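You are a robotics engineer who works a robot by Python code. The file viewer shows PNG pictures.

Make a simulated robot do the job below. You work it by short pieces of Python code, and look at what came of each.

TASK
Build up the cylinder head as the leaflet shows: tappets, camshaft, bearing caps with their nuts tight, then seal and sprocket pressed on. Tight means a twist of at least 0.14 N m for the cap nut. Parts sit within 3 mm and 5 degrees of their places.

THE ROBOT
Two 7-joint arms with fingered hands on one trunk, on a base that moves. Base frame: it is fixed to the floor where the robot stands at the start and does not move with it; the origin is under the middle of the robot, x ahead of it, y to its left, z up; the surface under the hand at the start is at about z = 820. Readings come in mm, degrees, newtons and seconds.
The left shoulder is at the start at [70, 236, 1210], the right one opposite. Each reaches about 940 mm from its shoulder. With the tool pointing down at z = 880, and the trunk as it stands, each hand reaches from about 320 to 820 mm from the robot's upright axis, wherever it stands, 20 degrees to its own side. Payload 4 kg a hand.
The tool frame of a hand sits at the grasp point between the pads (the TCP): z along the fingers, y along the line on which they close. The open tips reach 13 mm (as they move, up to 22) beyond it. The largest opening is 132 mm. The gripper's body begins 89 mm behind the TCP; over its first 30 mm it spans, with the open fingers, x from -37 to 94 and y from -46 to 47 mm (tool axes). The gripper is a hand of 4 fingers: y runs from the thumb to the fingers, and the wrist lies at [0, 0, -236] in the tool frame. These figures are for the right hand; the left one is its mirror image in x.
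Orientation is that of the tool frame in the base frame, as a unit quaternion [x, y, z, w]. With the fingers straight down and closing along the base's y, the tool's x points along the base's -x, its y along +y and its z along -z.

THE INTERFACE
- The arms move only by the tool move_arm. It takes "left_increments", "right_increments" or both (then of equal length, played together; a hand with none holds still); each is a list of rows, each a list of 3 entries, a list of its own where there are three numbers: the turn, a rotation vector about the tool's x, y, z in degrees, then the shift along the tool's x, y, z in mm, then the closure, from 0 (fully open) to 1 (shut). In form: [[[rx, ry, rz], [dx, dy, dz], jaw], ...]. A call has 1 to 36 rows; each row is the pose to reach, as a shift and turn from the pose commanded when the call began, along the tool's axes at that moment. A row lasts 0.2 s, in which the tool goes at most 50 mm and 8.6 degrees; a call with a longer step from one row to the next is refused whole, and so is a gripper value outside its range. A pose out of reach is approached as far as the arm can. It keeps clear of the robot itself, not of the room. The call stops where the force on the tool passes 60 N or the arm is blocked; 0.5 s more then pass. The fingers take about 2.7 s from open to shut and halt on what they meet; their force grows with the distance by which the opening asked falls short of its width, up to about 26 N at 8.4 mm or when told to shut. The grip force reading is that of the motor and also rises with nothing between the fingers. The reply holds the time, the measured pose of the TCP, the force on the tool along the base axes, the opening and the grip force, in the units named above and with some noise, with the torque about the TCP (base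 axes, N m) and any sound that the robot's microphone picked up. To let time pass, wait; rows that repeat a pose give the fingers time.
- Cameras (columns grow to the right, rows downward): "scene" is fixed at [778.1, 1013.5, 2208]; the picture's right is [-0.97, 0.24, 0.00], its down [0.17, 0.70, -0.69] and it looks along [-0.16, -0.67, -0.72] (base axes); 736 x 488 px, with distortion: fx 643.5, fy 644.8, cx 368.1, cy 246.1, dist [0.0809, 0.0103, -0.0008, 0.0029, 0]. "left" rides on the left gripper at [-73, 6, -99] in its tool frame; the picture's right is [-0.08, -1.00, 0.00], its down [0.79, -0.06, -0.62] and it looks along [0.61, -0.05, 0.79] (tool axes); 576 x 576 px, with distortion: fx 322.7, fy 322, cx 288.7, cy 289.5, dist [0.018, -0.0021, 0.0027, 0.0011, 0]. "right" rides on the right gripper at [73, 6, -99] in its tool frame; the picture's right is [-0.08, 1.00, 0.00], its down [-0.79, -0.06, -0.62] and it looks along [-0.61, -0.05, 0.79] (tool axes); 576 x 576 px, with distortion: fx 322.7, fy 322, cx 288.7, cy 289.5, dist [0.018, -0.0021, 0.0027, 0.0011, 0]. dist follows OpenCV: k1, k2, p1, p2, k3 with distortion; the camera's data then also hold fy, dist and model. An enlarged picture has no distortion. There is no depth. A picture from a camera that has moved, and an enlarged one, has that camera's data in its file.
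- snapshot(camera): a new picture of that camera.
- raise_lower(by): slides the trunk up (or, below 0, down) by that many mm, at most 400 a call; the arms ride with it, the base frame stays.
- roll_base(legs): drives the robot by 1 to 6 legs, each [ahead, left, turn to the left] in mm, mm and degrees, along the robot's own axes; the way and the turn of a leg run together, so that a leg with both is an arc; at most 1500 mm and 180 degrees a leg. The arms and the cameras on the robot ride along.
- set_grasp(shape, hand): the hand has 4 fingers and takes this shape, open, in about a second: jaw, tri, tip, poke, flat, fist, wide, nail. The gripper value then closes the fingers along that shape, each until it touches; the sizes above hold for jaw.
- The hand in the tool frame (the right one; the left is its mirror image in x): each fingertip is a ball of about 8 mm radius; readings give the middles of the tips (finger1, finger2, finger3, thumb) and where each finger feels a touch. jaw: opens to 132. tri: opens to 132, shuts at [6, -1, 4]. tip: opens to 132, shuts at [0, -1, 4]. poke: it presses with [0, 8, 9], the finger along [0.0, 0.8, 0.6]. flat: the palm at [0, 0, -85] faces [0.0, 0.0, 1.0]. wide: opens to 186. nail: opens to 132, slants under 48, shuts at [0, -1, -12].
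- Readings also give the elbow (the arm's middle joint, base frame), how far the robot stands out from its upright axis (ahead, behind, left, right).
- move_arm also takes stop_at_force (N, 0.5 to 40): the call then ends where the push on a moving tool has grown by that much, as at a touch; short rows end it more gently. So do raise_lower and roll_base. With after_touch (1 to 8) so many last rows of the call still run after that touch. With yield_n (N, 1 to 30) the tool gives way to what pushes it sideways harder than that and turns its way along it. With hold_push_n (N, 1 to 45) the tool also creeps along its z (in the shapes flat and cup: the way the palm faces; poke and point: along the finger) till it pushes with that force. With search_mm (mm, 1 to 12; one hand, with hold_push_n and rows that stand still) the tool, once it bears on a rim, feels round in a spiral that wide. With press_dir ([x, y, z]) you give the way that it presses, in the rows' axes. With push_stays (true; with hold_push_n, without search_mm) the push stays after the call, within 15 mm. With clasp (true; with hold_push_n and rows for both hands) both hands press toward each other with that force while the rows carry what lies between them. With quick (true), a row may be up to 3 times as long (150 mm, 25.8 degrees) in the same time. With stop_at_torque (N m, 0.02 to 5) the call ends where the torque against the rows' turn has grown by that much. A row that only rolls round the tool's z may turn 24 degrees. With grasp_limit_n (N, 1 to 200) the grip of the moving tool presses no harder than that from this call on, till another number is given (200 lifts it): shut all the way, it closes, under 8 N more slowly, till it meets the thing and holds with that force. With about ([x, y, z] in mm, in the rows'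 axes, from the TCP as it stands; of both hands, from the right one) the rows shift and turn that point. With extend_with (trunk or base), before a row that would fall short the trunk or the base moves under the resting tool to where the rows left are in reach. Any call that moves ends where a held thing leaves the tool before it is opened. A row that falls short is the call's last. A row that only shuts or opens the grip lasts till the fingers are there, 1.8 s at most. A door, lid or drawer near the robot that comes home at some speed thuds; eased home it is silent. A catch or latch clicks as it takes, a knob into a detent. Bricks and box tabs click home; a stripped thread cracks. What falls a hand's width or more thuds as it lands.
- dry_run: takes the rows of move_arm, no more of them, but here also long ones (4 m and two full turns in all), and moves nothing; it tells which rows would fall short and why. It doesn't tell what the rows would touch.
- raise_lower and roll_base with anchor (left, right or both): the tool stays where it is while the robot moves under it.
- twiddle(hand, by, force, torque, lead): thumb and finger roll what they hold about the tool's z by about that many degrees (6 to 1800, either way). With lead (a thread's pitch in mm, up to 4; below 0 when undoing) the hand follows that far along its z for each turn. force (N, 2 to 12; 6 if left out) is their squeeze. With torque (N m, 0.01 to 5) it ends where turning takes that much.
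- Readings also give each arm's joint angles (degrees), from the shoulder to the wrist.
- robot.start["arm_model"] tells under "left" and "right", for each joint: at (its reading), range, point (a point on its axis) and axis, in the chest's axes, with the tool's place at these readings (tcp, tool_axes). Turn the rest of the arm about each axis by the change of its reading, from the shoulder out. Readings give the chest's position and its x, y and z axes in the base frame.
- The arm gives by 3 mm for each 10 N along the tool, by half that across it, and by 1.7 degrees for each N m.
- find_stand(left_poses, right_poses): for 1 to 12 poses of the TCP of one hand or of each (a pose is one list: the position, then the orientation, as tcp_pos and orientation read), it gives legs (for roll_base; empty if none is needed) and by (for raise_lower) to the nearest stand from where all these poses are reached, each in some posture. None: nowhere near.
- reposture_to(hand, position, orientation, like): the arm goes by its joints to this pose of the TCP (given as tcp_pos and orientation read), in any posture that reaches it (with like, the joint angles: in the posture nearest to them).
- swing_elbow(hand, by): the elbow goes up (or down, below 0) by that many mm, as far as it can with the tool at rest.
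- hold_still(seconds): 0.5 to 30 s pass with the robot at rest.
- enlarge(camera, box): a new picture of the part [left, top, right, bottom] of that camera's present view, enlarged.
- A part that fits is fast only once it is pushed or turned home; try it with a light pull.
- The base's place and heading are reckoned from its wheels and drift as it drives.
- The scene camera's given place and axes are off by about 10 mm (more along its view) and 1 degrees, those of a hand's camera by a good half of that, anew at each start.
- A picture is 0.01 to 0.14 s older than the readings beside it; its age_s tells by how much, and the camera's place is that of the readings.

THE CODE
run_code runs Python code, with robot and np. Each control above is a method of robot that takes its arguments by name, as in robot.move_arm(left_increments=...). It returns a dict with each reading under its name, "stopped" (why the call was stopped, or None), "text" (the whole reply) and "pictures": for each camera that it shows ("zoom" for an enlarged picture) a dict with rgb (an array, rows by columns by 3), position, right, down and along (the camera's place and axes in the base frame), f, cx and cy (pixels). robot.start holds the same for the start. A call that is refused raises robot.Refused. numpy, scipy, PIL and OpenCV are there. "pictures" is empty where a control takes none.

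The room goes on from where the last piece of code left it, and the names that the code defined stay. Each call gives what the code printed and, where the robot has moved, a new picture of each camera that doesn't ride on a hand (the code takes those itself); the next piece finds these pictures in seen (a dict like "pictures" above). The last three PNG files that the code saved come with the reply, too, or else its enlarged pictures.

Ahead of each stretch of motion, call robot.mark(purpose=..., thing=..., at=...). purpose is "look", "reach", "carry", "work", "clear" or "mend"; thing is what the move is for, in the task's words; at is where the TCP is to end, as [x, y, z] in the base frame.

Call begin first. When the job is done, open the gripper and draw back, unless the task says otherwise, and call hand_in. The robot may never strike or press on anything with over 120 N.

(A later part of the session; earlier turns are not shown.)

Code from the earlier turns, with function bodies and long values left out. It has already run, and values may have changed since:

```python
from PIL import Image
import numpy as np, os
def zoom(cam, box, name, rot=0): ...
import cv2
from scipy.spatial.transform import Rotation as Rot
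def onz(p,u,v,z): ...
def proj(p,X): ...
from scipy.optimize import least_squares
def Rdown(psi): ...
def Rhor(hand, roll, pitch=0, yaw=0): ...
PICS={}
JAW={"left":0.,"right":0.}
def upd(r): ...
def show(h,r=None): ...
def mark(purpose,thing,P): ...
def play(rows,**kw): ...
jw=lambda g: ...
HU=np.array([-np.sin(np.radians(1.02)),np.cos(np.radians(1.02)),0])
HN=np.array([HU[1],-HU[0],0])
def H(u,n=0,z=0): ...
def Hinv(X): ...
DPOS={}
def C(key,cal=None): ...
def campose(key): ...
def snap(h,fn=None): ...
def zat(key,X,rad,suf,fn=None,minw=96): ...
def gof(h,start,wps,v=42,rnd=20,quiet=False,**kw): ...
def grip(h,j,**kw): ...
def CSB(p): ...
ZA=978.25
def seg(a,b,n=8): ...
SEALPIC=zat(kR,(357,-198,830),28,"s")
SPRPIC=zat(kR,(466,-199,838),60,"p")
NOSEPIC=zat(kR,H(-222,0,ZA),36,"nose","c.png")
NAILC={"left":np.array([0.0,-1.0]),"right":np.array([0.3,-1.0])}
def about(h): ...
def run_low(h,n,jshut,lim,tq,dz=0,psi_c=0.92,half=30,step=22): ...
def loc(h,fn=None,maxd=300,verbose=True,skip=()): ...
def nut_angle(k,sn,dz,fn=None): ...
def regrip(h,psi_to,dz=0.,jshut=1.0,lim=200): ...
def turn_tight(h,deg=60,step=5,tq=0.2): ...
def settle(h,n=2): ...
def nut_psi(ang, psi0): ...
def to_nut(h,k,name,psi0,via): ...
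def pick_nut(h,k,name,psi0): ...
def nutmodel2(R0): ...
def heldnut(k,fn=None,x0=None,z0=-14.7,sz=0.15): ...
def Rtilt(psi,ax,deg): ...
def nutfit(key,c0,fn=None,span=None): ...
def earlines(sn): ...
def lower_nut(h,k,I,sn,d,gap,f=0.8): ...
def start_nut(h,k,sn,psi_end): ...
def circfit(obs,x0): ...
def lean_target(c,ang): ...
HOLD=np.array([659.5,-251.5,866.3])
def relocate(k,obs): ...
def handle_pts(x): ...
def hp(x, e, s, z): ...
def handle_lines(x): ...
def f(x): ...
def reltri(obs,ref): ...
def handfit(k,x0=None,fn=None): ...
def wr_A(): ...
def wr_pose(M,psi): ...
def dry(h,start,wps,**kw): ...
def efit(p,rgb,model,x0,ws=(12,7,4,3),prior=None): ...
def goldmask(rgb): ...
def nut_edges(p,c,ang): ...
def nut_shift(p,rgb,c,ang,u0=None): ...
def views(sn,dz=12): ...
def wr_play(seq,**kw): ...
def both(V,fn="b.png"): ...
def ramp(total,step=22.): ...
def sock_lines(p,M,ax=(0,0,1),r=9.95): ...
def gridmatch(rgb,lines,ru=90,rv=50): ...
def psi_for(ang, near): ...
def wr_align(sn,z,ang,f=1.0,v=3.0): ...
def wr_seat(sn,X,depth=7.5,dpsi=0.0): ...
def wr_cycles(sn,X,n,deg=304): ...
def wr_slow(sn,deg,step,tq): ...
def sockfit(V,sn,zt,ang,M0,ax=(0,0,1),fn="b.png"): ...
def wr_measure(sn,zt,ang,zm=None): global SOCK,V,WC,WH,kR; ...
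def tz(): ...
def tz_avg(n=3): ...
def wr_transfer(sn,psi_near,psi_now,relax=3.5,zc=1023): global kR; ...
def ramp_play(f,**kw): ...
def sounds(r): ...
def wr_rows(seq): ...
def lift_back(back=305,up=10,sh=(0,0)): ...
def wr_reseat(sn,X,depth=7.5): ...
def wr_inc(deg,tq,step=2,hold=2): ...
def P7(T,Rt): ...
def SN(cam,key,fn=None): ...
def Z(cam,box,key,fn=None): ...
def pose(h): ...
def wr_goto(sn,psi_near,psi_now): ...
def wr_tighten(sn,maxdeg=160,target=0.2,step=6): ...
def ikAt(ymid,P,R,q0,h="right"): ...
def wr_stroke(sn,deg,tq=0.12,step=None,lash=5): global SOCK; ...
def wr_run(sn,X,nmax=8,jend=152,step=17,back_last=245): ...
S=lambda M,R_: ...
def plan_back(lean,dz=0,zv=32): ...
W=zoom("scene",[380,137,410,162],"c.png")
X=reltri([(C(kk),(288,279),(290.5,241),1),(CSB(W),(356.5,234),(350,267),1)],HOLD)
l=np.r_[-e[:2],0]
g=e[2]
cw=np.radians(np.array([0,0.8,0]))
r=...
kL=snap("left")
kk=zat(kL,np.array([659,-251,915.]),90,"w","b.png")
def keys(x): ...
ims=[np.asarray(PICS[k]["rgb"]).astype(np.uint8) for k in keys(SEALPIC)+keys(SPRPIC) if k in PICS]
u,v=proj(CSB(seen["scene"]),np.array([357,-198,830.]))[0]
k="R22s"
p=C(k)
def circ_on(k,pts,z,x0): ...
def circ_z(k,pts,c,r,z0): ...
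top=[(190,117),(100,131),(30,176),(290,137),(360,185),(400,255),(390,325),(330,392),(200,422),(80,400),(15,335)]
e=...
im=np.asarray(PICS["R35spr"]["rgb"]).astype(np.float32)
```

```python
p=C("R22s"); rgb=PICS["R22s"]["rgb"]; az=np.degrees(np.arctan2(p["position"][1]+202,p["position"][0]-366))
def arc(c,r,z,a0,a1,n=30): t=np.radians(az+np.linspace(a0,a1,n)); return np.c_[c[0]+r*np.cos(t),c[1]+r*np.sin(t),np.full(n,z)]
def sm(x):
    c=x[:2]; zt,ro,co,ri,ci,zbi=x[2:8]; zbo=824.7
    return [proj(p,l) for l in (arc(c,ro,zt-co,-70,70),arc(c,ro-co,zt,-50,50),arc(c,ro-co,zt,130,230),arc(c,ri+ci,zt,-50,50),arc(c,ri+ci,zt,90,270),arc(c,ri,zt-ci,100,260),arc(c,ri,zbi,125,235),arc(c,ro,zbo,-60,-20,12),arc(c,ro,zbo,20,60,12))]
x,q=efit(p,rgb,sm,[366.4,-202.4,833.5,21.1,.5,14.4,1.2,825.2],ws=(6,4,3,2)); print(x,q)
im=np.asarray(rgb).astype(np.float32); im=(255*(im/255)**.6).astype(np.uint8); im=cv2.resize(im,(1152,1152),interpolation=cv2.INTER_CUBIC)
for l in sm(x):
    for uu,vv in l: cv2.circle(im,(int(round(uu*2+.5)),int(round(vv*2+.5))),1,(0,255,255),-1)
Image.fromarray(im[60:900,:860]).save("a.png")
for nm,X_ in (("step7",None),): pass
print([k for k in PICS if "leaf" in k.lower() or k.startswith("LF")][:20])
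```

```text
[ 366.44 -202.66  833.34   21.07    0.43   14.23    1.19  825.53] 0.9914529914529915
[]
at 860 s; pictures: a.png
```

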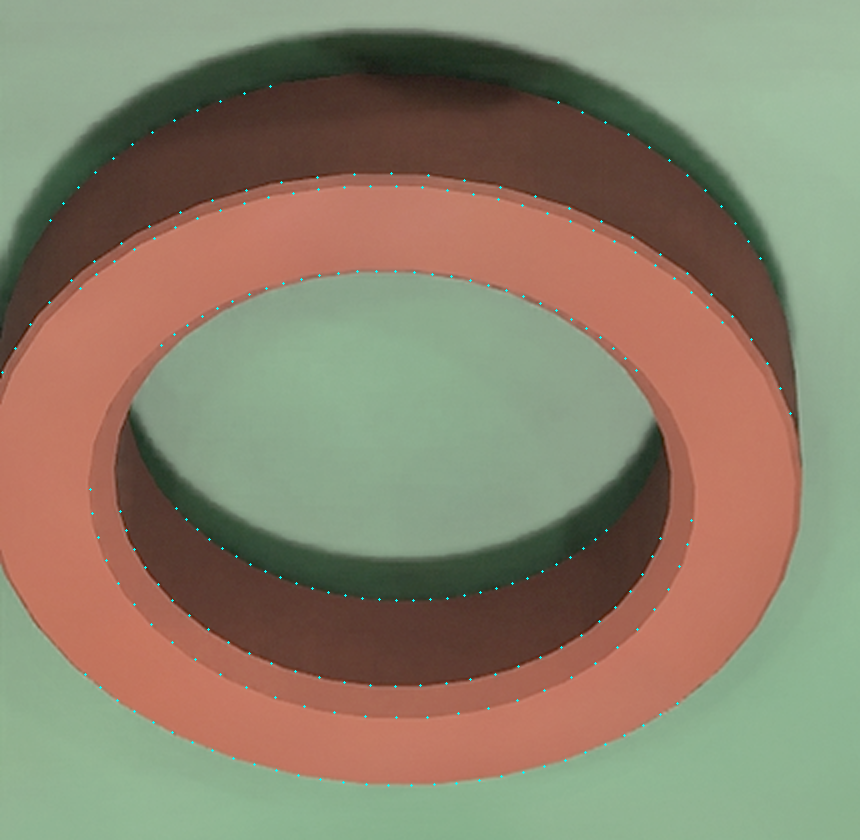

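```python
SEAL=np.array([366.4,-202.6,833.4]); P,R=pose("right"); mark("clear","T-wrench",P+[-20,0,35])
r=grip("right",jw(48))
mark("reach","seal",(366,-201.6,836)); Rg=Rdown(0); T=np.r_[SEAL[:2]+[0,1],866]
gof("right",(P,R),[(P+[-12,0,34],R,jw(54)),(P+[-110,12,42],Rg,jw(60)),(T+[20,0,55],Rg,jw(60)),(T,Rg,jw(60))],rnd=25)
kR=snap("right","r.png"); kk=zat(kR,SEAL,30,"s","a.png"); W=zoom("scene",[360,108,430,175],"c.png")
```

```text
right t 865.4 P [ 365.86 -199.45  865.4 ] psi -0.3 z [-0.001, 0.002, -1.0] F [ 0.37 -0.77 -0.5 ] T [-0.01  0.01  0.01] gap 59.6 grip 0.1 stopped: None
   tips [[23.1, 37.8, 6.1], [0.5, 37.4, 5.1], [-23.8, 38.3, 5.0], [0.4, -38.6, 3.4]] q [97.8, 77.9, -123.6, 120.9, -66.4, -11.6, 41.2]
   > right joints allow a turn about the tool's z of: [130.0, -210.0]
at 865 s; pictures: scene, r.png, a.png, c.png
```

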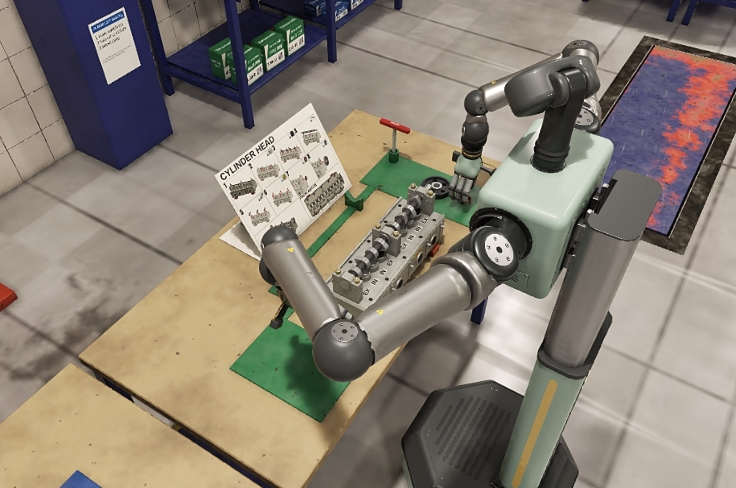

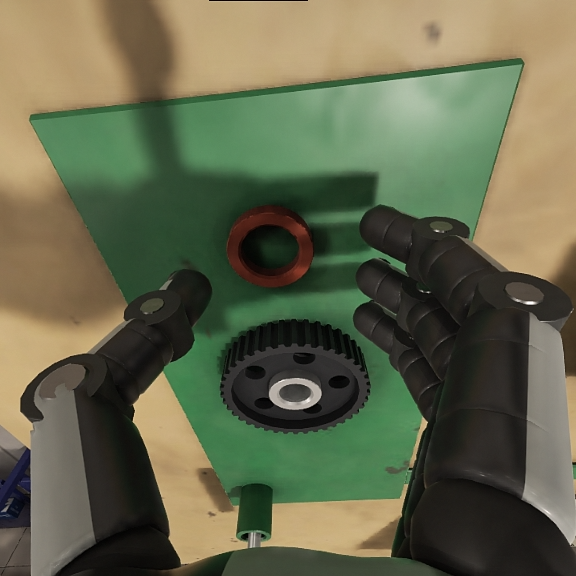

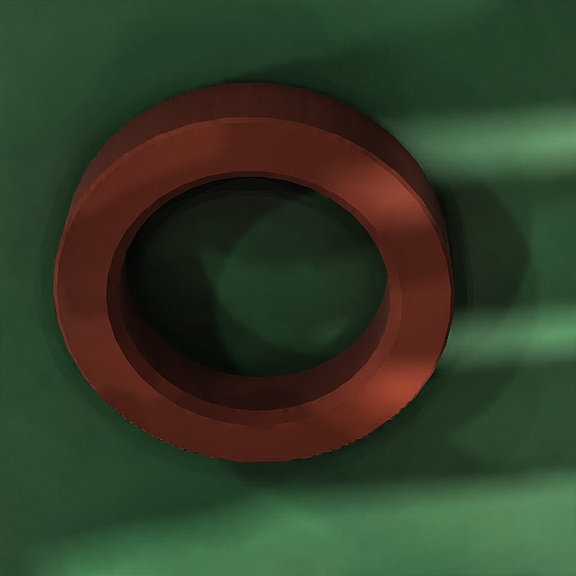

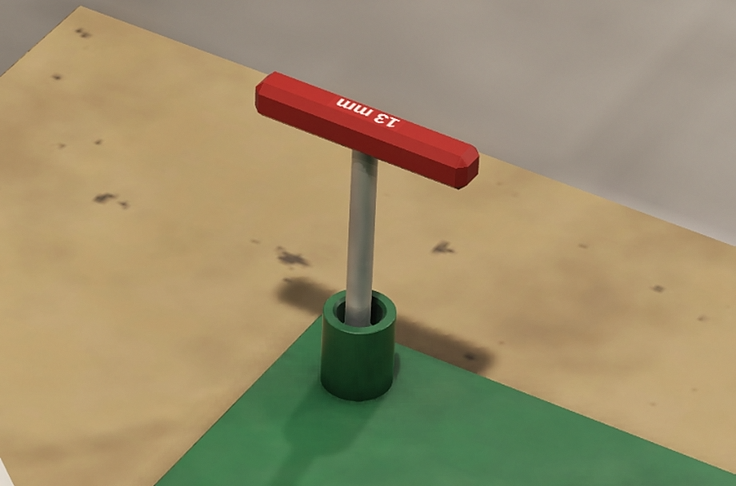

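```python
def basis(p,c,n):
    v=p["position"]-c; e1=v-n*(v@n); e1/=np.linalg.norm(e1); return e1,np.cross(n,e1)
def arc3(c,n,e1,e2,r,dz,a0,a1,m=24): t=np.radians(np.linspace(a0,a1,m)); return c+n*dz+r*(np.cos(t)[:,None]*e1+np.sin(t)[:,None]*e2)
SEALM=[(21.0,-.43,-55,55),(20.65,0,115,245),(15.42,0,-50,50),(15.42,0,80,280),(14.23,-1.19,100,260),(14.23,-7.85,135,225),(21.05,-8.6,-50,50)]
def ringfit(key,c0,n0,model,fn=None,sz=1.0,st=.02,seeds=((0,0),),ws=(16,9,5,3),gam=.7):
    p=C(key); rgb=PICS[key]["rgb"]; c0=np.array(c0,float); n0=np.array(n0,float); b1,b2=basis(p,c0,n0)
    def par(x): n=n0+x[3]*b1+x[4]*b2; return c0+x[0]*b1+x[1]*b2+x[2]*n0,n/np.linalg.norm(n)
    def m(x):
        c,n=par(x); e1,e2=basis(p,c,n); return [proj(p,arc3(c,n,e1,e2,*a)) for a in model]
    x,q=max([efit(p,rgb,m,[s[0],s[1],0,0,0],ws=ws,prior=lambda x:np.r_[x[2]/sz,x[3:]/st]) for s in seeds],key=lambda t:t[1])
    if fn:
        im=(255*(np.asarray(rgb).astype(np.float32)/255)**gam).astype(np.uint8).copy()
        for l in m(x):
            for uu,vv in l: cv2.circle(im,(int(round(uu)),int(round(vv))),1,(0,255,255),-1)
        Image.fromarray(im).save(fn)
    c,n=par(x); return c,n,q
G=[(a,b) for a in(-3,0,3) for b in(-3,0,3)]
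c,n,q=ringfit(kk,SEAL,(0,0,1),SEALM,"a.png",sz=.3,st=.001,seeds=G); print(c,n,q); SEAL=c
ks=zat(kR,np.array([470,-200,840.]),56,"p","b.png"); SPR3=ks
```

```text
[ 367.08 -206.37  834.93] [-0.  0.  1.] 0.9940476190476191
at 865 s; pictures: a.png, b.png
```

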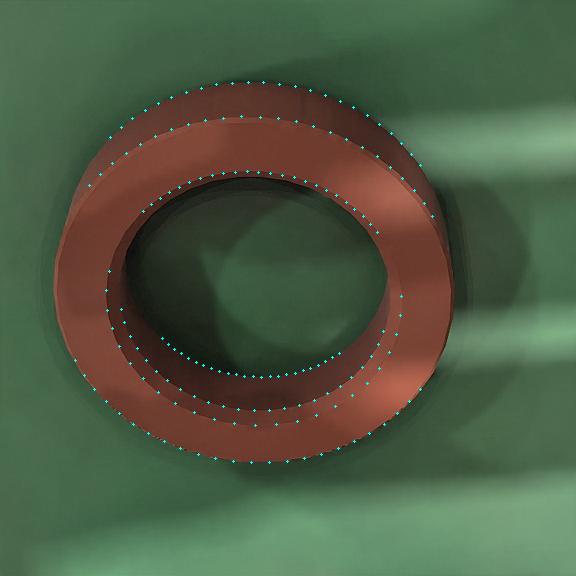

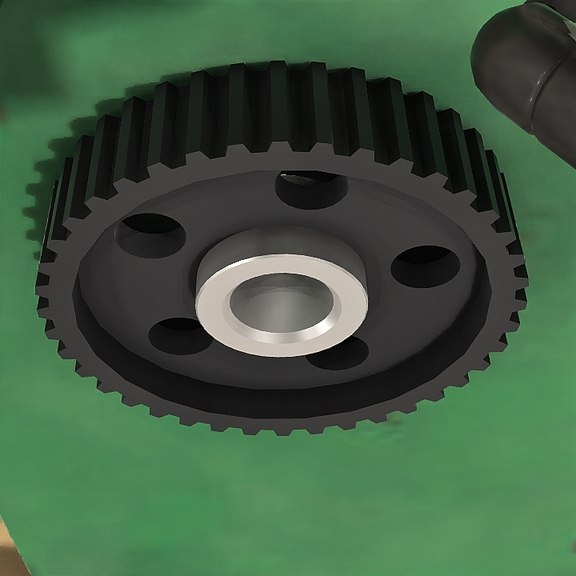

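```python
P,R=campose(kR); T=np.r_[SEAL[:2]+[0,1],SEAL[2]+5.5]
gof("right",(P,R),[(T+[0,0,14],Rg,jw(56)),(T,Rg,jw(54))],v=12,rnd=5,quiet=True)
r=play({"right":[[[0,0,0],[0,0,0],JAW["right"]]]*4},hold_push_n=3); show("right",r)
r=play({"right":[[[0,0,0],[0,0,0],1.0]]},grasp_limit_n=200,hold_push_n=3); show("right",r)
kR=snap("right","r.png")
```

```text
right t 867.9 P [ 366.6  -206.58  839.4 ] psi -0.3 z [0.002, 0.005, -1.0] F [-0.7  -0.15  4.7 ] T [ 0.13 -0.03 -0.03] gap 54.2 grip 0.0 stopped: None
   tips [[22.3, 34.7, 4.4], [-0.3, 35.7, 4.5], [-23.3, 35.1, 4.8], [-0.2, -35.8, 3.4]] q [94.0, 76.8, -124.5, 117.4, -61.5, -12.6, 38.1]
   > right_touch: [[23.7, 34.9, 13.9], [1.1, 35.3, 14.2], [-22.0, 35.2, 14.0], -]
   > right joints allow a turn about the tool's z of: [130.0, -210.0]
right t 868.8 P [ 366.75 -206.72  839.5 ] psi -0.1 z [0.003, 0.003, -1.0] F [-0.72  0.84  1.6 ] T [ 0.05  0.05 -0.04] gap 38.2 grip 0.0 stopped: None
   tips [[22.7, 25.5, 4.5], [-0.1, 28.2, 4.7], [-22.6, 26.7, 4.6], [-0.3, -28.7, 4.4]] q [94.0, 76.8, -124.5, 117.3, -61.6, -12.6, 38.1]
   > right_touch: [-, [1.2, 25.4, 11.1], -, [-0.1, -23.1, 7.2]]
   > right joints allow a turn about the tool's z of: [130.0, -210.0]
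at 869 s; pictures: scene, r.png
```

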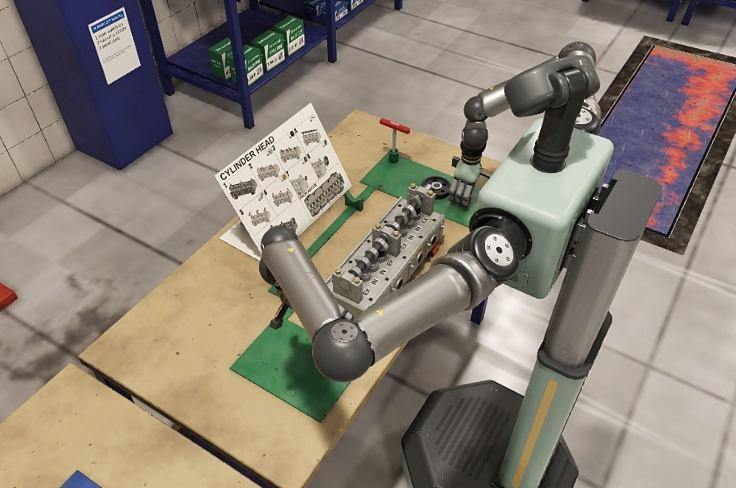

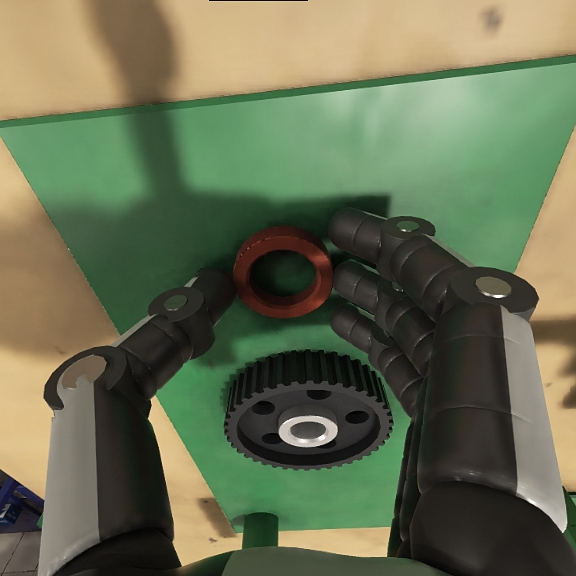

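```python
r=play({"right":[[[0,0,0],[0,0,0],1.0]]*5},hold_push_n=6); show("right",r)
kR=snap("right","r.png"); P,R=campose(kR); kk=zat(kR,P+R@[0,-1,6],34,"s","a.png")
```

```text
right t 870.3 P [ 366.45 -205.59  838.8 ] psi -0.1 z [0.004, 0.002, -1.0] F [0.33 1.91 7.5 ] T [-0.02 -0.11  0.04] gap 31.5 grip 4.1 stopped: None
   tips [[23.7, 17.3, 4.2], [0.1, 28.7, 4.2], [-23.2, 9.3, 4.6], [-0.3, -31.2, 4.3]] q [93.8, 76.6, -124.4, 117.3, -61.5, -12.9, 38.2]
   > right_touch: [[21.2, 12.1, 8.3], -, [-20.7, 7.3, 13.2], [1.8, -29.2, 11.6]]
   > right joints allow a turn about the tool's z of: [130.0, -210.0]
at 870 s; pictures: scene, r.png, a.png
```

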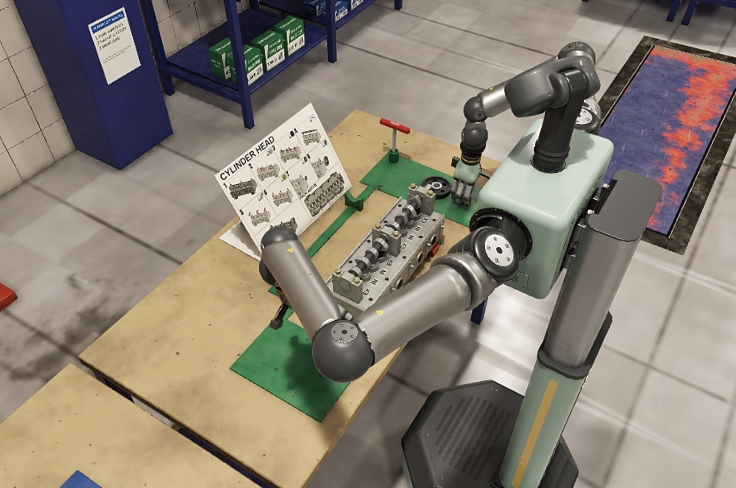

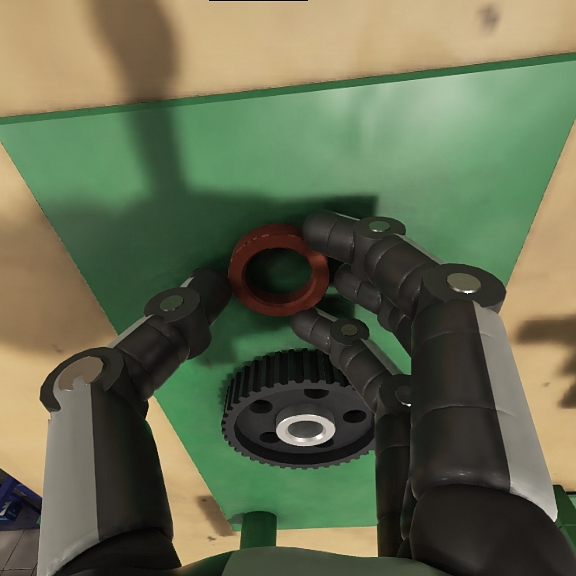

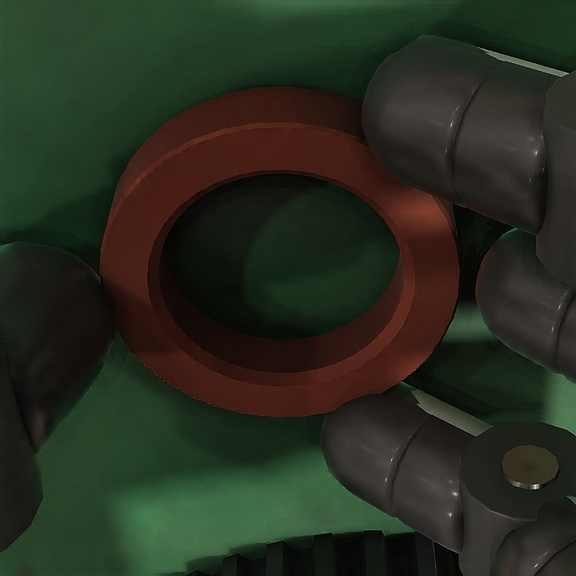

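```python
mark("carry","seal",H(-216,0,978))
r=play({"right":[[[0,0,0],[0,0,-z],1.0] for z in (2,5,10,17,24)]}); show("right",r)
kR=snap("right","r.png"); P,R=campose(kR); kk=zat(kR,P+R@[0,-1,6],34,"s")
c,n,q=ringfit(kk,P+R@[2,-3.5,4.5],-R[:,2],SEALM[:1]+SEALM[2:],"a.png",sz=.8,st=.05,seeds=G); print(R.T@(c-P),R.T@n,q)
```

```text
right t 871.8 P [ 366.25 -206.65  860.4 ] psi -0.2 z [0.002, 0.001, -1.0] F [-0.71 -0.01 -0.6 ] T [ 0.03  0.   -0.03] gap 19.4 grip 18.8 stopped: None
   tips [[23.0, 12.8, 5.3], [0.6, 22.9, 3.5], [-22.6, -4.8, 1.1], [0.0, -20.9, 2.3]] q [96.2, 78.4, -122.5, 119.6, -65.8, -11.7, 39.4]
   > right_touch: [[18.6, 9.9, 7.3], [0.6, 18.4, 5.3], -, [2.4, -21.9, 11.9]]
   > right joints allow a turn about the tool's z of: [130.0, -210.0]
[ 2.18 -3.53  6.59] [-0.05 -0.15 -0.99] 0.875
at 872 s; pictures: scene, r.png, a.png
```

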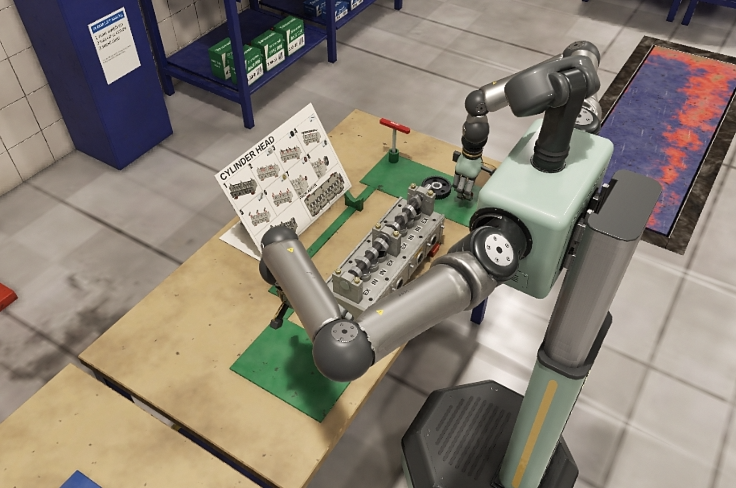

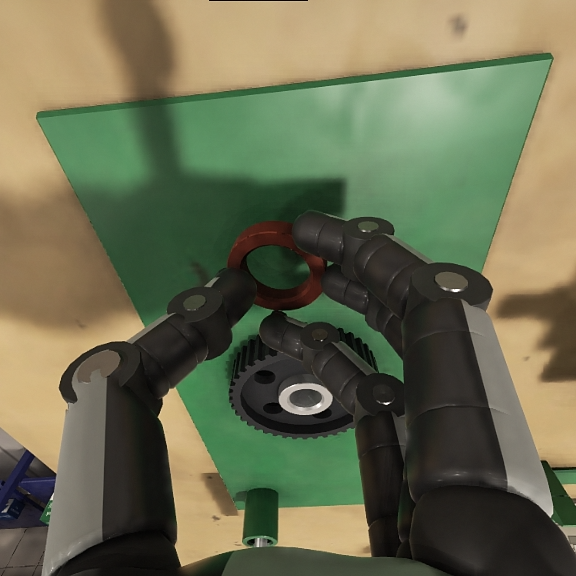

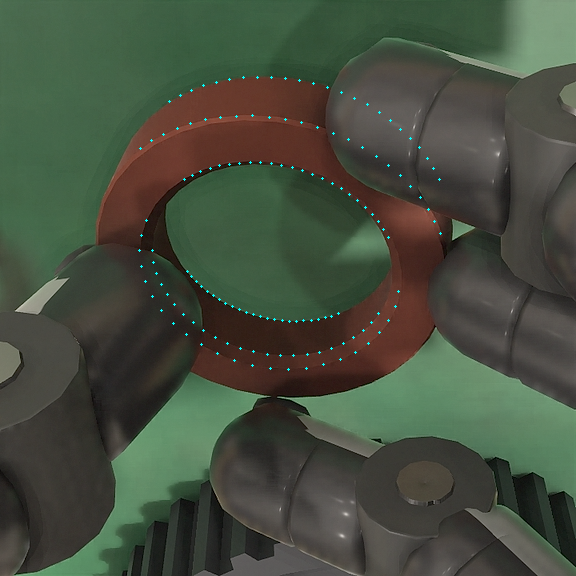

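```python
mark("mend","seal",(366,-206,841))
r=play({"right":[[[0,0,0],[0,0,z],1.0] for z in (5,10,14,16.5,18.5,20)]},stop_at_force=5); show("right",r)
r=play({"right":[[[0,0,0],[0,0,0],jw(52)],[[0,0,0],[0,0,-8],jw(56)],[[0,0,0],[0,0,-17],jw(60)]]}); show("right",r)
kR=snap("right","r.png"); kk=zat(kR,SEAL,34,"s")
c,n,q=ringfit(kk,SEAL,(0,0,1),SEALM,"a.png",sz=.5,st=.01,seeds=G); print(c,n,q)
```

```text
right t 873.5 P [ 367.73 -206.28  846.2 ] psi -0.2 z [-0.001, 0.002, -1.0] F [-0.29  0.28 -0.1 ] T [ 0.01 -0.01  0.02] gap 18.7 grip 22.4 stopped: stopped in row 6 (right hand): the force on the tool changed by as much as was asked; the commanded pose now lies on the row's line, as far along as the tool got
   tips [[23.0, 12.8, 5.3], [0.0, 22.5, 4.7], [-23.4, -8.3, 0.0], [0.0, -20.9, 2.3]] q [93.7, 77.2, -123.0, 117.9, -63.1, -12.6, 38.5]
   > right_touch: [[18.4, 9.5, 7.5], [0.2, 18.0, 4.8], -, [1.5, -22.0, 13.2]]
   > right joints allow a turn about the tool's z of: [130.0, -210.0]
   > stopped in row 6 (right hand): the force on the tool changed by as much as was asked; the commanded pose now lies on the row's line, as far along as the tool got
right t 875.2 P [ 365.87 -204.61  860.3 ] psi -0.2 z [-0.001, 0.002, -1.0] F [-0.49 -0.22  0.2 ] T [0.04 0.02 0.  ] gap 59.6 grip 0.1 stopped: None
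   tips [[23.1, 38.2, 4.7], [0.8, 38.0, 5.4], [-23.4, 38.4, 5.2], [0.4, -38.6, 3.7]] q [95.4, 78.4, -121.5, 119.7, -66.1, -11.7, 39.6]
   > right joints allow a turn about the tool's z of: [130.0, -210.0]
[ 364.46 -207.    833.62] [-0.  0.  1.] 0.9940476190476191
at 875 s; pictures: scene, r.png, a.png
```

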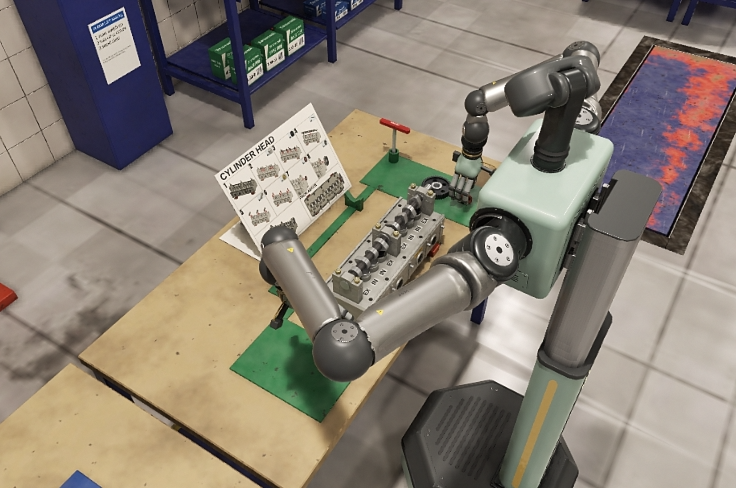

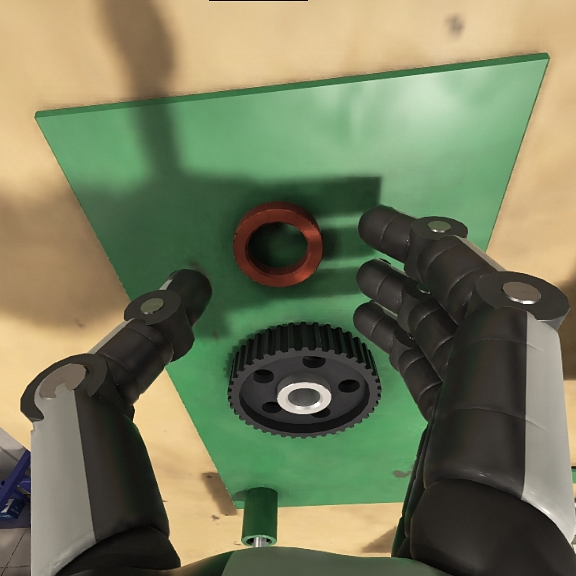

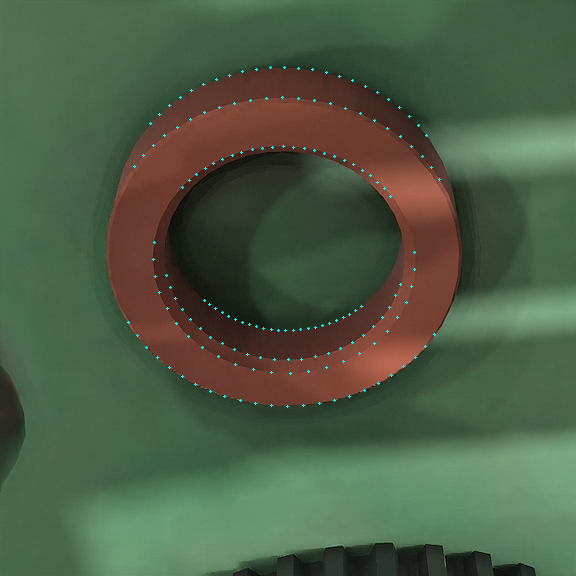

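```python
SEAL=c; P,R=campose(kR); mark("mend","seal",np.r_[SEAL[:2],823])
upd(robot.set_grasp(shape="nail",hand="right")); JAW["right"]=0
T=np.r_[SEAL[:2]-(Rg@np.r_[NAILC["right"],0])[:2],853]
r=play({"right":[[[0,0,0],(R.T@(T-P)*f).tolist(),jw(48)*f] for f in np.linspace(0,1,10)[1:]]+[[[0,0,0],(R.T@(T-P)).tolist(),jw(48)]]}); show("right",r)
kR=snap("right","r.png"); kk=zat(kR,SEAL,44,"s")
c,n,q=ringfit(kk,SEAL,(0,0,1),SEALM,"a.png",sz=.5,st=.001,seeds=G); P,R=campose(kR); print(c,q,R.T@(c-P))
```

```text
right t 881.7 P [ 365.65 -208.71  855.3 ] psi -0.2 z [-0.001, 0.002, -1.0] F [-0.22  0.35 -0.1 ] T [ 0.01 -0.02  0.02] gap 48.1 grip 0.1 stopped: None
   tips [[22.4, 102.0, -12.1], [0.1, 32.1, -11.3], [-22.8, 102.8, -12.4], [0.0, -32.6, -11.6]] q [94.6, 78.5, -121.8, 119.0, -65.1, -12.1, 38.6]
   > right joints allow a turn about the tool's z of: [130.0, -210.0]
[ 364.18 -206.65  832.77] 0.9583333333333334 [ 0.82  0.51 20.05]
at 882 s; pictures: scene, r.png, a.png
```

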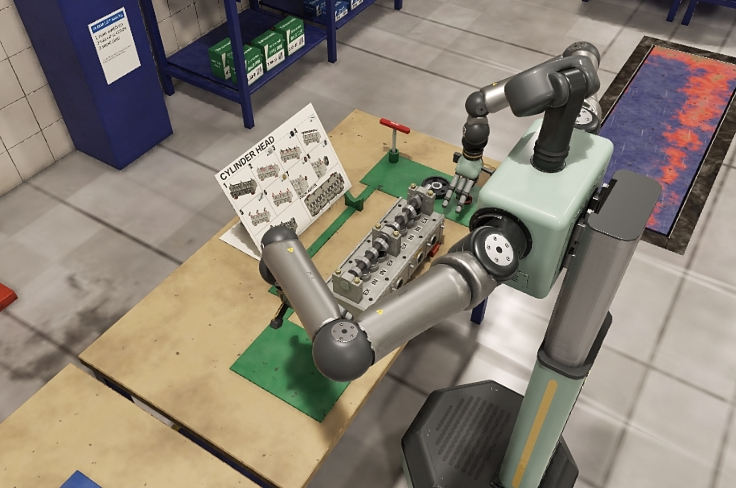

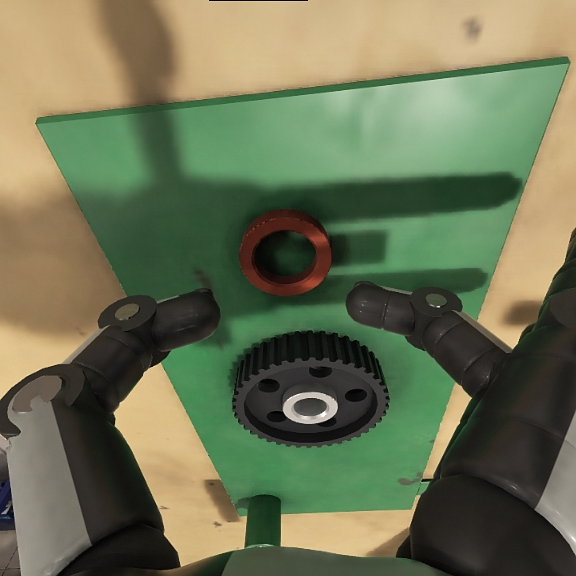

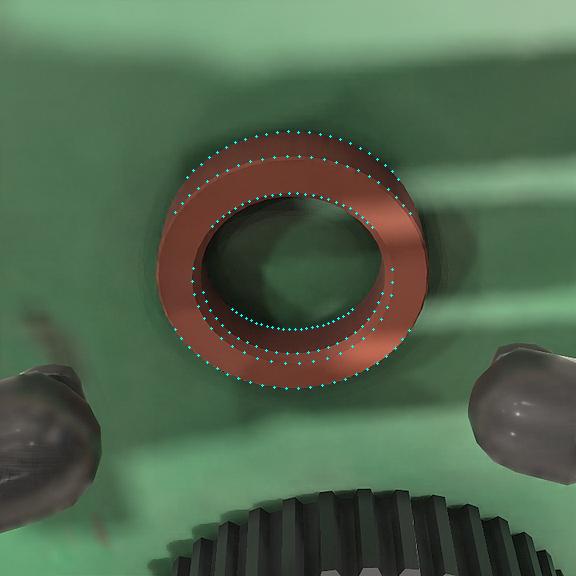

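```python
J=JAW["right"]
r=play({"right":[[[0,0,0],[.5*min(1,z/15),.8*min(1,z/15),z],J] for z in (6,15,23,28,29.5)]},stop_at_force=4)
r=play({"right":[[[0,0,0],[0,0,0],J]]*4},hold_push_n=3); show("right",r)
r=play({"right":[[[0,0,0],[0,0,0],1.0]]*4},grasp_limit_n=8,hold_push_n=3); show("right",r)
mark("carry","seal",H(-200,0,978))
r=play({"right":[[[0,0,0],[0,0,-8*i],1.0] for i in(1,2,3)]}); show("right",r)
kR=snap("right","r.png"); P,R=campose(kR); kk=zat(kR,P+R@[0,-1,-10],34,"s")
c,n,q=ringfit(kk,P+R@[0.5,-0.5,-13.5],-R[:,2],SEALM,"a.png",sz=.8,st=.08,seeds=G); print(R.T@(c-P),R.T@n,q)
```

```text
right t 884.5 P [ 363.14 -206.98  821.2 ] psi -0.2 z [0.001, 0.003, -1.0] F [-0.29  0.28  1.2 ] T [0.   0.   0.03] gap 48.7 grip 0.0 stopped: None
   tips [[22.4, 102.0, -12.1], [0.1, 32.1, -11.3], [-22.8, 102.8, -12.4], [0.0, -32.6, -11.6]] q [89.7, 76.0, -123.0, 115.7, -59.2, -13.8, 36.9]
   > right_touch: [-, [-0.3, 28.1, -3.5], -, [0.1, -28.9, -2.8]]
   > right joints allow a turn about the tool's z of: [130.0, -210.0]
right t 886.3 P [ 365.57 -203.77  825.3 ] psi 0.1 z [0.0, 0.02, -1.0] F [-0.74  2.25  6.9 ] T [0.64 0.04 0.02] gap 36.8 grip 8.5 stopped: None
   tips [[22.6, 93.3, -5.2], [-0.3, 26.8, -11.8], [-23.6, 93.3, -5.2], [-0.6, -28.0, -11.6]] q [89.7, 76.5, -122.7, 115.7, -58.8, -12.9, 36.2]
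   > right_touch: [[23.5, 93.5, 1.5], [0.8, 21.2, -10.8], [-23.8, 94.0, 0.6], [0.5, -21.1, -12.1]]
   > right joints allow a turn about the tool's z of: [130.0, -210.0]
right t 887.4 P [ 364.76 -206.04  845.2 ] psi -0.2 z [0.001, 0.003, -1.0] F [-0.79  0.62  0.1 ] T [ 0.01 -0.05  0.02] gap 36.8 grip 7.8 stopped: None
   tips [[23.1, 89.0, -2.1], [-0.3, 26.8, -11.8], [-23.5, 88.2, -0.4], [-0.6, -28.0, -11.6]] q [92.0, 77.8, -120.9, 118.1, -63.6, -12.9, 38.2]
   > right_touch: [-, [1.0, 21.1, -11.4], -, [0.1, -20.6, -12.2]]
   > right joints allow a turn about the tool's z of: [130.0, -210.0]
[  0.8   -0.35 -12.98] [-0. -0. -1.] 0.8928571428571429
at 887 s; pictures: scene, r.png, a.png
```

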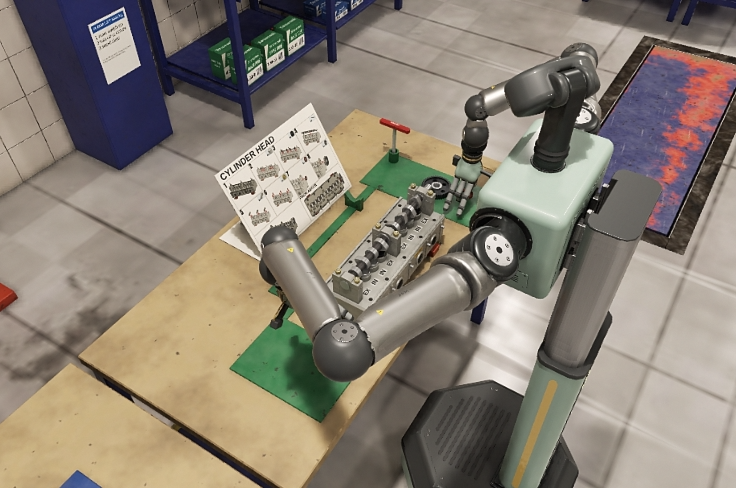

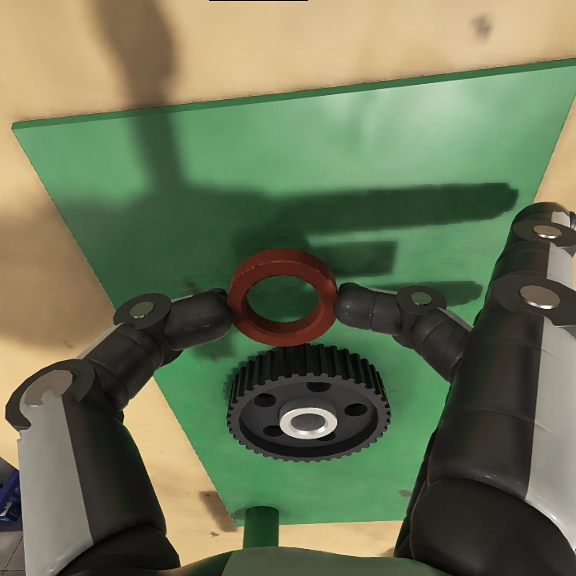

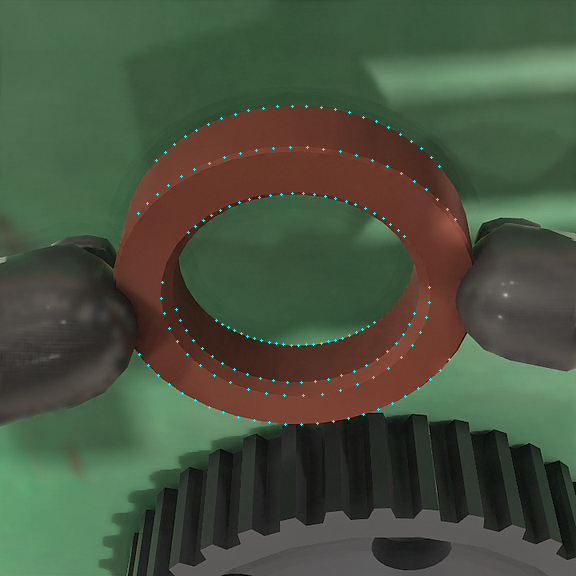

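```python
IS=(R.T@(c-P),R.T@n); print(HU,HN)
RH=Rot.from_euler("z",np.degrees(np.arctan2(-HU[0],HU[1])),degrees=True).as_matrix()@Rhor("right",-90); print(RH.round(3))
def tcp_for(I,u_outer,R_=None):   # outer-face centre on the axis at u
    R_=RH if R_ is None else R_; return H(u_outer,0,ZA)-R_@I[0]
from scipy.spatial.transform import Slerp
sl=Slerp([0,1],Rot.from_matrix([R,RH])); Rs=lambda t:sl(t).as_matrix()
T=tcp_for(IS,-256)
wps=[(P+[4,8,50],Rs(.08),1),((400,-165,965),Rs(.55),1),(tcp_for(IS,-300),RH,1),(T,RH,1)]
dry("right",(P,R),wps,rnd=25)
# nose from the stored close view
k="R37nose"; p=C(k)
def nose_model(p,x):
    ue,us,r1,r2,ch,dn,dz=x; ax=-HU; c=H(0,dn,ZA+dz); e1,e2=basis(p,H(-225,0,ZA),ax); L=[]
    cc=lambda u:c+u*HU
    L.append(arc3(cc(ue+ch),ax,e1,e2,r1,0,-80,80)); L.append(arc3(cc(ue),ax,e1,e2,r1-ch,0,-80,80)); L.append(arc3(cc(us+ch),ax,e1,e2,r2,0,-70,70)); L.append(arc3(cc(us),ax,e1,e2,r2-ch,0,-70,70))
    d=np.linalg.norm(np.cross(p["position"]-c,ax))
    for s_ in(-1,1):
        for r_,u0,u1 in((r1,ue+3,us-6),(r2,us+3,-206)):
            t=s_*np.arccos(r_/d); o=r_*(np.cos(t)*e1+np.sin(t)*e2); L.append(seg(cc(u0)+o,cc(u1)+o,12))
    return [proj(p,l) for l in L]
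x,q=efit(p,PICS[k]["rgb"],lambda x:nose_model(p,x),[-240,-215,10,14,1.5,0,0],ws=(16,10,6,4),prior=lambda x:np.array([x[5]/.3,x[6]/.3])); print(x,q); NOSE=x
im=np.asarray(PICS[k]["rgb"]).astype(np.uint8).copy()
for l in nose_model(p,x):
    for uu,vv in l: cv2.circle(im,(int(round(uu)),int(round(vv))),1,(0,255,255),-1)
Image.fromarray(im).save("a.png")
```

```text
[-0.02  1.    0.  ] [1.   0.02 0.  ]
[[-0.    1.   -0.02]
 [ 0.    0.02  1.  ]
 [ 1.    0.   -0.  ]]
20 every row is in reach
right fingertips at the last pose, as now bent (base frame): [[320.0, -395.0, 1001.0], [269.0, -357.0, 978.0], [320.0, -394.0, 955.0], [230.0, -319.0, 978.0]]
[-239.86 -215.97    9.89   13.84    1.97   -0.73   -0.07] 0.9305555555555556
at 887 s; pictures: scene, a.png
```

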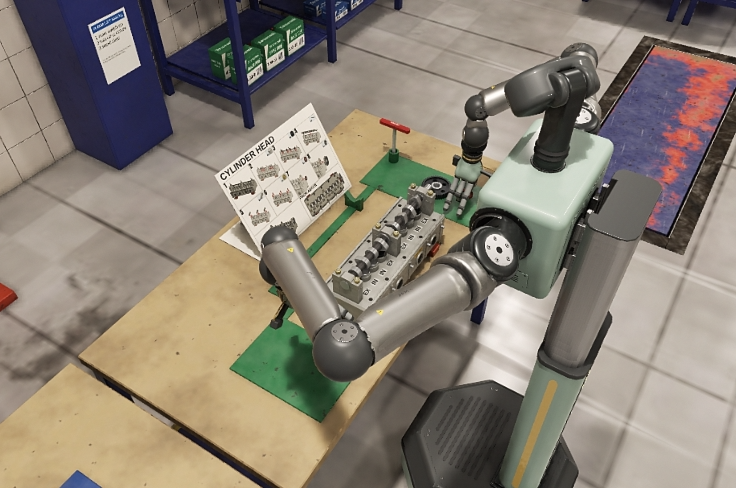

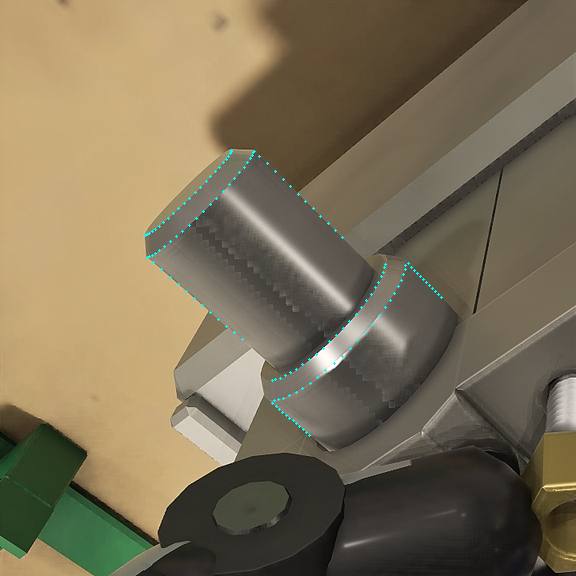

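```python
r=gof("right",(P,R),wps,rnd=25)
kR=loc("right","r.png")
def held_ring(k,I,model,rad,fn,st=.08,seeds=((0,0),(1.5,0),(-1.5,0))):
    P,R=campose(k); kk=zat(k,P+R@(I[0]-4*I[1]),rad,"s")
    c,n,q=ringfit(kk,P+R@I[0],R@I[1],model,fn,sz=.6,st=st,seeds=seeds,ws=(10,6,3)); I=(R.T@(c-P),R.T@n)
    print("outer face (head)",Hinv(c),"tilt n,z (deg)",np.degrees([-n@HN,-n[2]]),"q %.2f"%q,"tool",I[0]); return I,c,n
IS,c,n=held_ring(kR,IS,SEALM,34,"a.png")
def nose_check(k,fn):
    kk=zat(k,H(-222,0,ZA),34,"nose"); p=C(kk); im=np.asarray(PICS[kk]["rgb"]).astype(np.uint8).copy(); x0=np.r_[-239.9,-216,9.95,13.9,1.97,0,0]
    x,q=efit(p,PICS[kk]["rgb"],lambda y:nose_model(p,np.r_[x0[:2]+y[0],x0[2:5],y[1:]])[2:],[0,0,0],ws=(12,7,4),prior=lambda y:y/np.array([.5,2,.5])); print("nose du,dn,dz",x,"q %.2f"%q)
    for l in nose_model(p,np.r_[x0[:2]+x[0],x0[2:5],x[1:]]):
        for uu,vv in l: cv2.circle(im,(int(round(uu)),int(round(vv))),1,(0,255,255),-1)
    Image.fromarray(im).save(fn); return x
nx=nose_check(kR,"b.png")
```

```text
right t 891.8 P [415.28 -45.33 978.  ] psi -88.8 z [-0.021, 1.0, -0.003] F [-0.44  0.98  0.2 ] T [ 0.01 -0.03 -0.01] gap 36.3 grip 7.5 stopped: None
   tips [[23.1, 89.0, -2.1], [-0.3, 26.8, -11.8], [-23.5, 88.2, -0.4], [-0.6, -28.0, -11.6]] q [23.4, 70.4, -51.9, 90.3, -38.8, 70.2, 112.4]
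   > right_touch: [-, [0.8, 20.7, -10.4], -, [0.2, -21.2, -10.1]]
   > right joints allow a turn about the tool's z of: [80.0, -350.0]
R119 marks [] corr [0. 0. 0.] sdz 0.80 res 0.00 TCP(head) [-243.43   -1.38  977.78] psi -88.8 z [-0.021, 1.0, -0.001]
outer face (head) [-255.86   -1.84  978.62] tilt n,z (deg) [0.87 0.39] q 0.85 tool [  0.83  -0.52 -12.43]
nose du,dn,dz [ 4.98 -1.08 -0.93] q 0.55
at 892 s; pictures: scene, r.png, a.png, b.png
```

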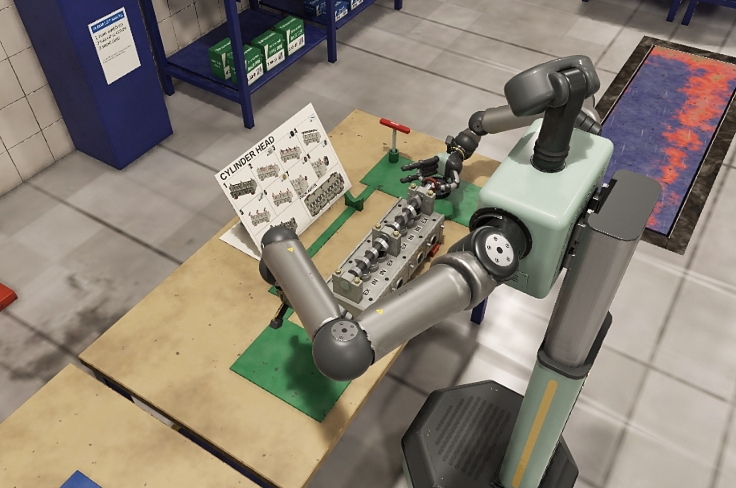

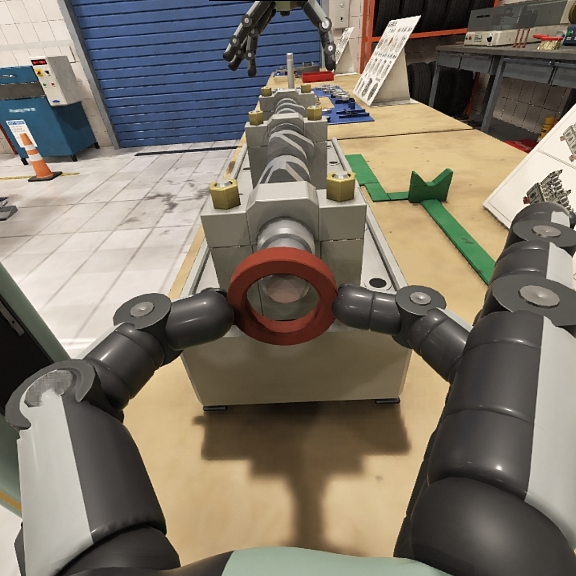

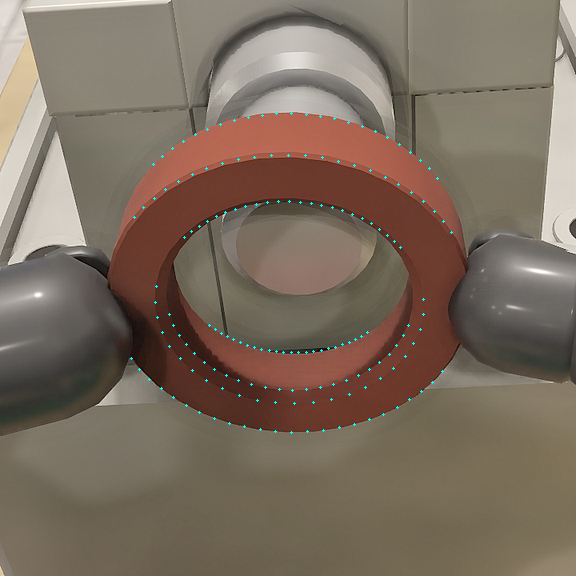

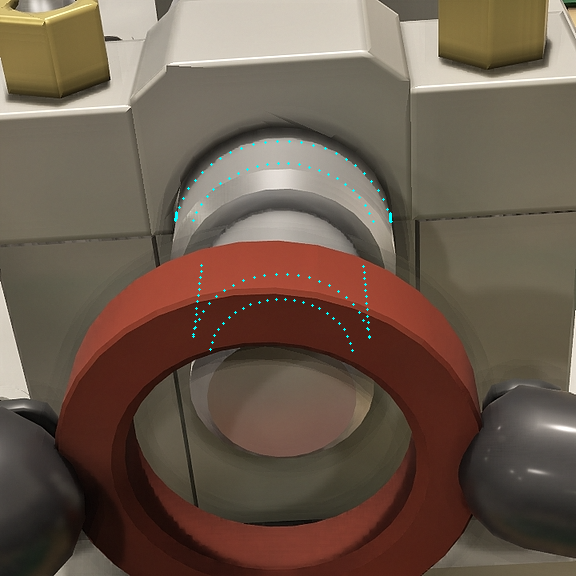

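```python
def nose_loc(k,fn,parts=("end","sh","tw"),x0=(0,0,0),rad=46):
    kk=zat(k,H(-222,0,ZA),rad,"nose"); p=C(kk); ax=-HU; e1=np.array([0,0,1.]); e2=np.cross(ax,e1); cc=lambda u:H(u,0,ZA); L=[]
    if "end" in parts: L+=[arc3(cc(-239.9),ax,e1,e2,7.98,0,70,290,40)]
    if "sh" in parts: L+=[arc3(cc(-216),ax,e1,e2,11.93,0,-60,60,30),arc3(cc(-214),ax,e1,e2,13.9,0,-60,60,20)]
    if "tw" in parts: L+=[seg(H(-202.9,s*22,ZA),H(-202.9,s*37,ZA),12) for s in(-1,1)]+[seg(H(-202.9,s*20,996.2),H(-202.9,s*37,996.2),8) for s in(-1,1)]
    m=lambda x:[proj(p,l-x) for l in L]
    x,q=max([efit(p,PICS[kk]["rgb"],m,np.array(x0)+d,ws=(12,7,4,3),prior=lambda x:x/1.2) for d in([0,0,0],[1.5,0,0],[-1.5,0,0],[0,0,1.5],[0,0,-1.5],[1.5,0,1.5],[1.5,0,-1.5])],key=lambda t:t[1])
    im=np.asarray(PICS[kk]["rgb"]).astype(np.uint8).copy()
    for l in m(x):
        for uu,vv in l: cv2.circle(im,(int(round(uu)),int(round(vv))),1,(0,255,255),-1)
    Image.fromarray(im).save(fn); DPOS[k]=DPOS.get(k,np.zeros(3))+x; print("corr",x,"q %.2f"%q); return x
nose_loc(kR,"b.png"); P,R=campose(kR); print(Hinv(P+R@IS[0]))
u,v=proj(CSB(seen["scene"]),H(-232,0,ZA))[0]; W=zoom("scene",[int(u-19),int(v-15),int(u+20),int(v+11)],"c.png")
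```

```text
corr [0.91 3.23 0.04] q 0.83
[-252.64   -0.88  978.66]
at 892 s; pictures: b.png, c.png
```

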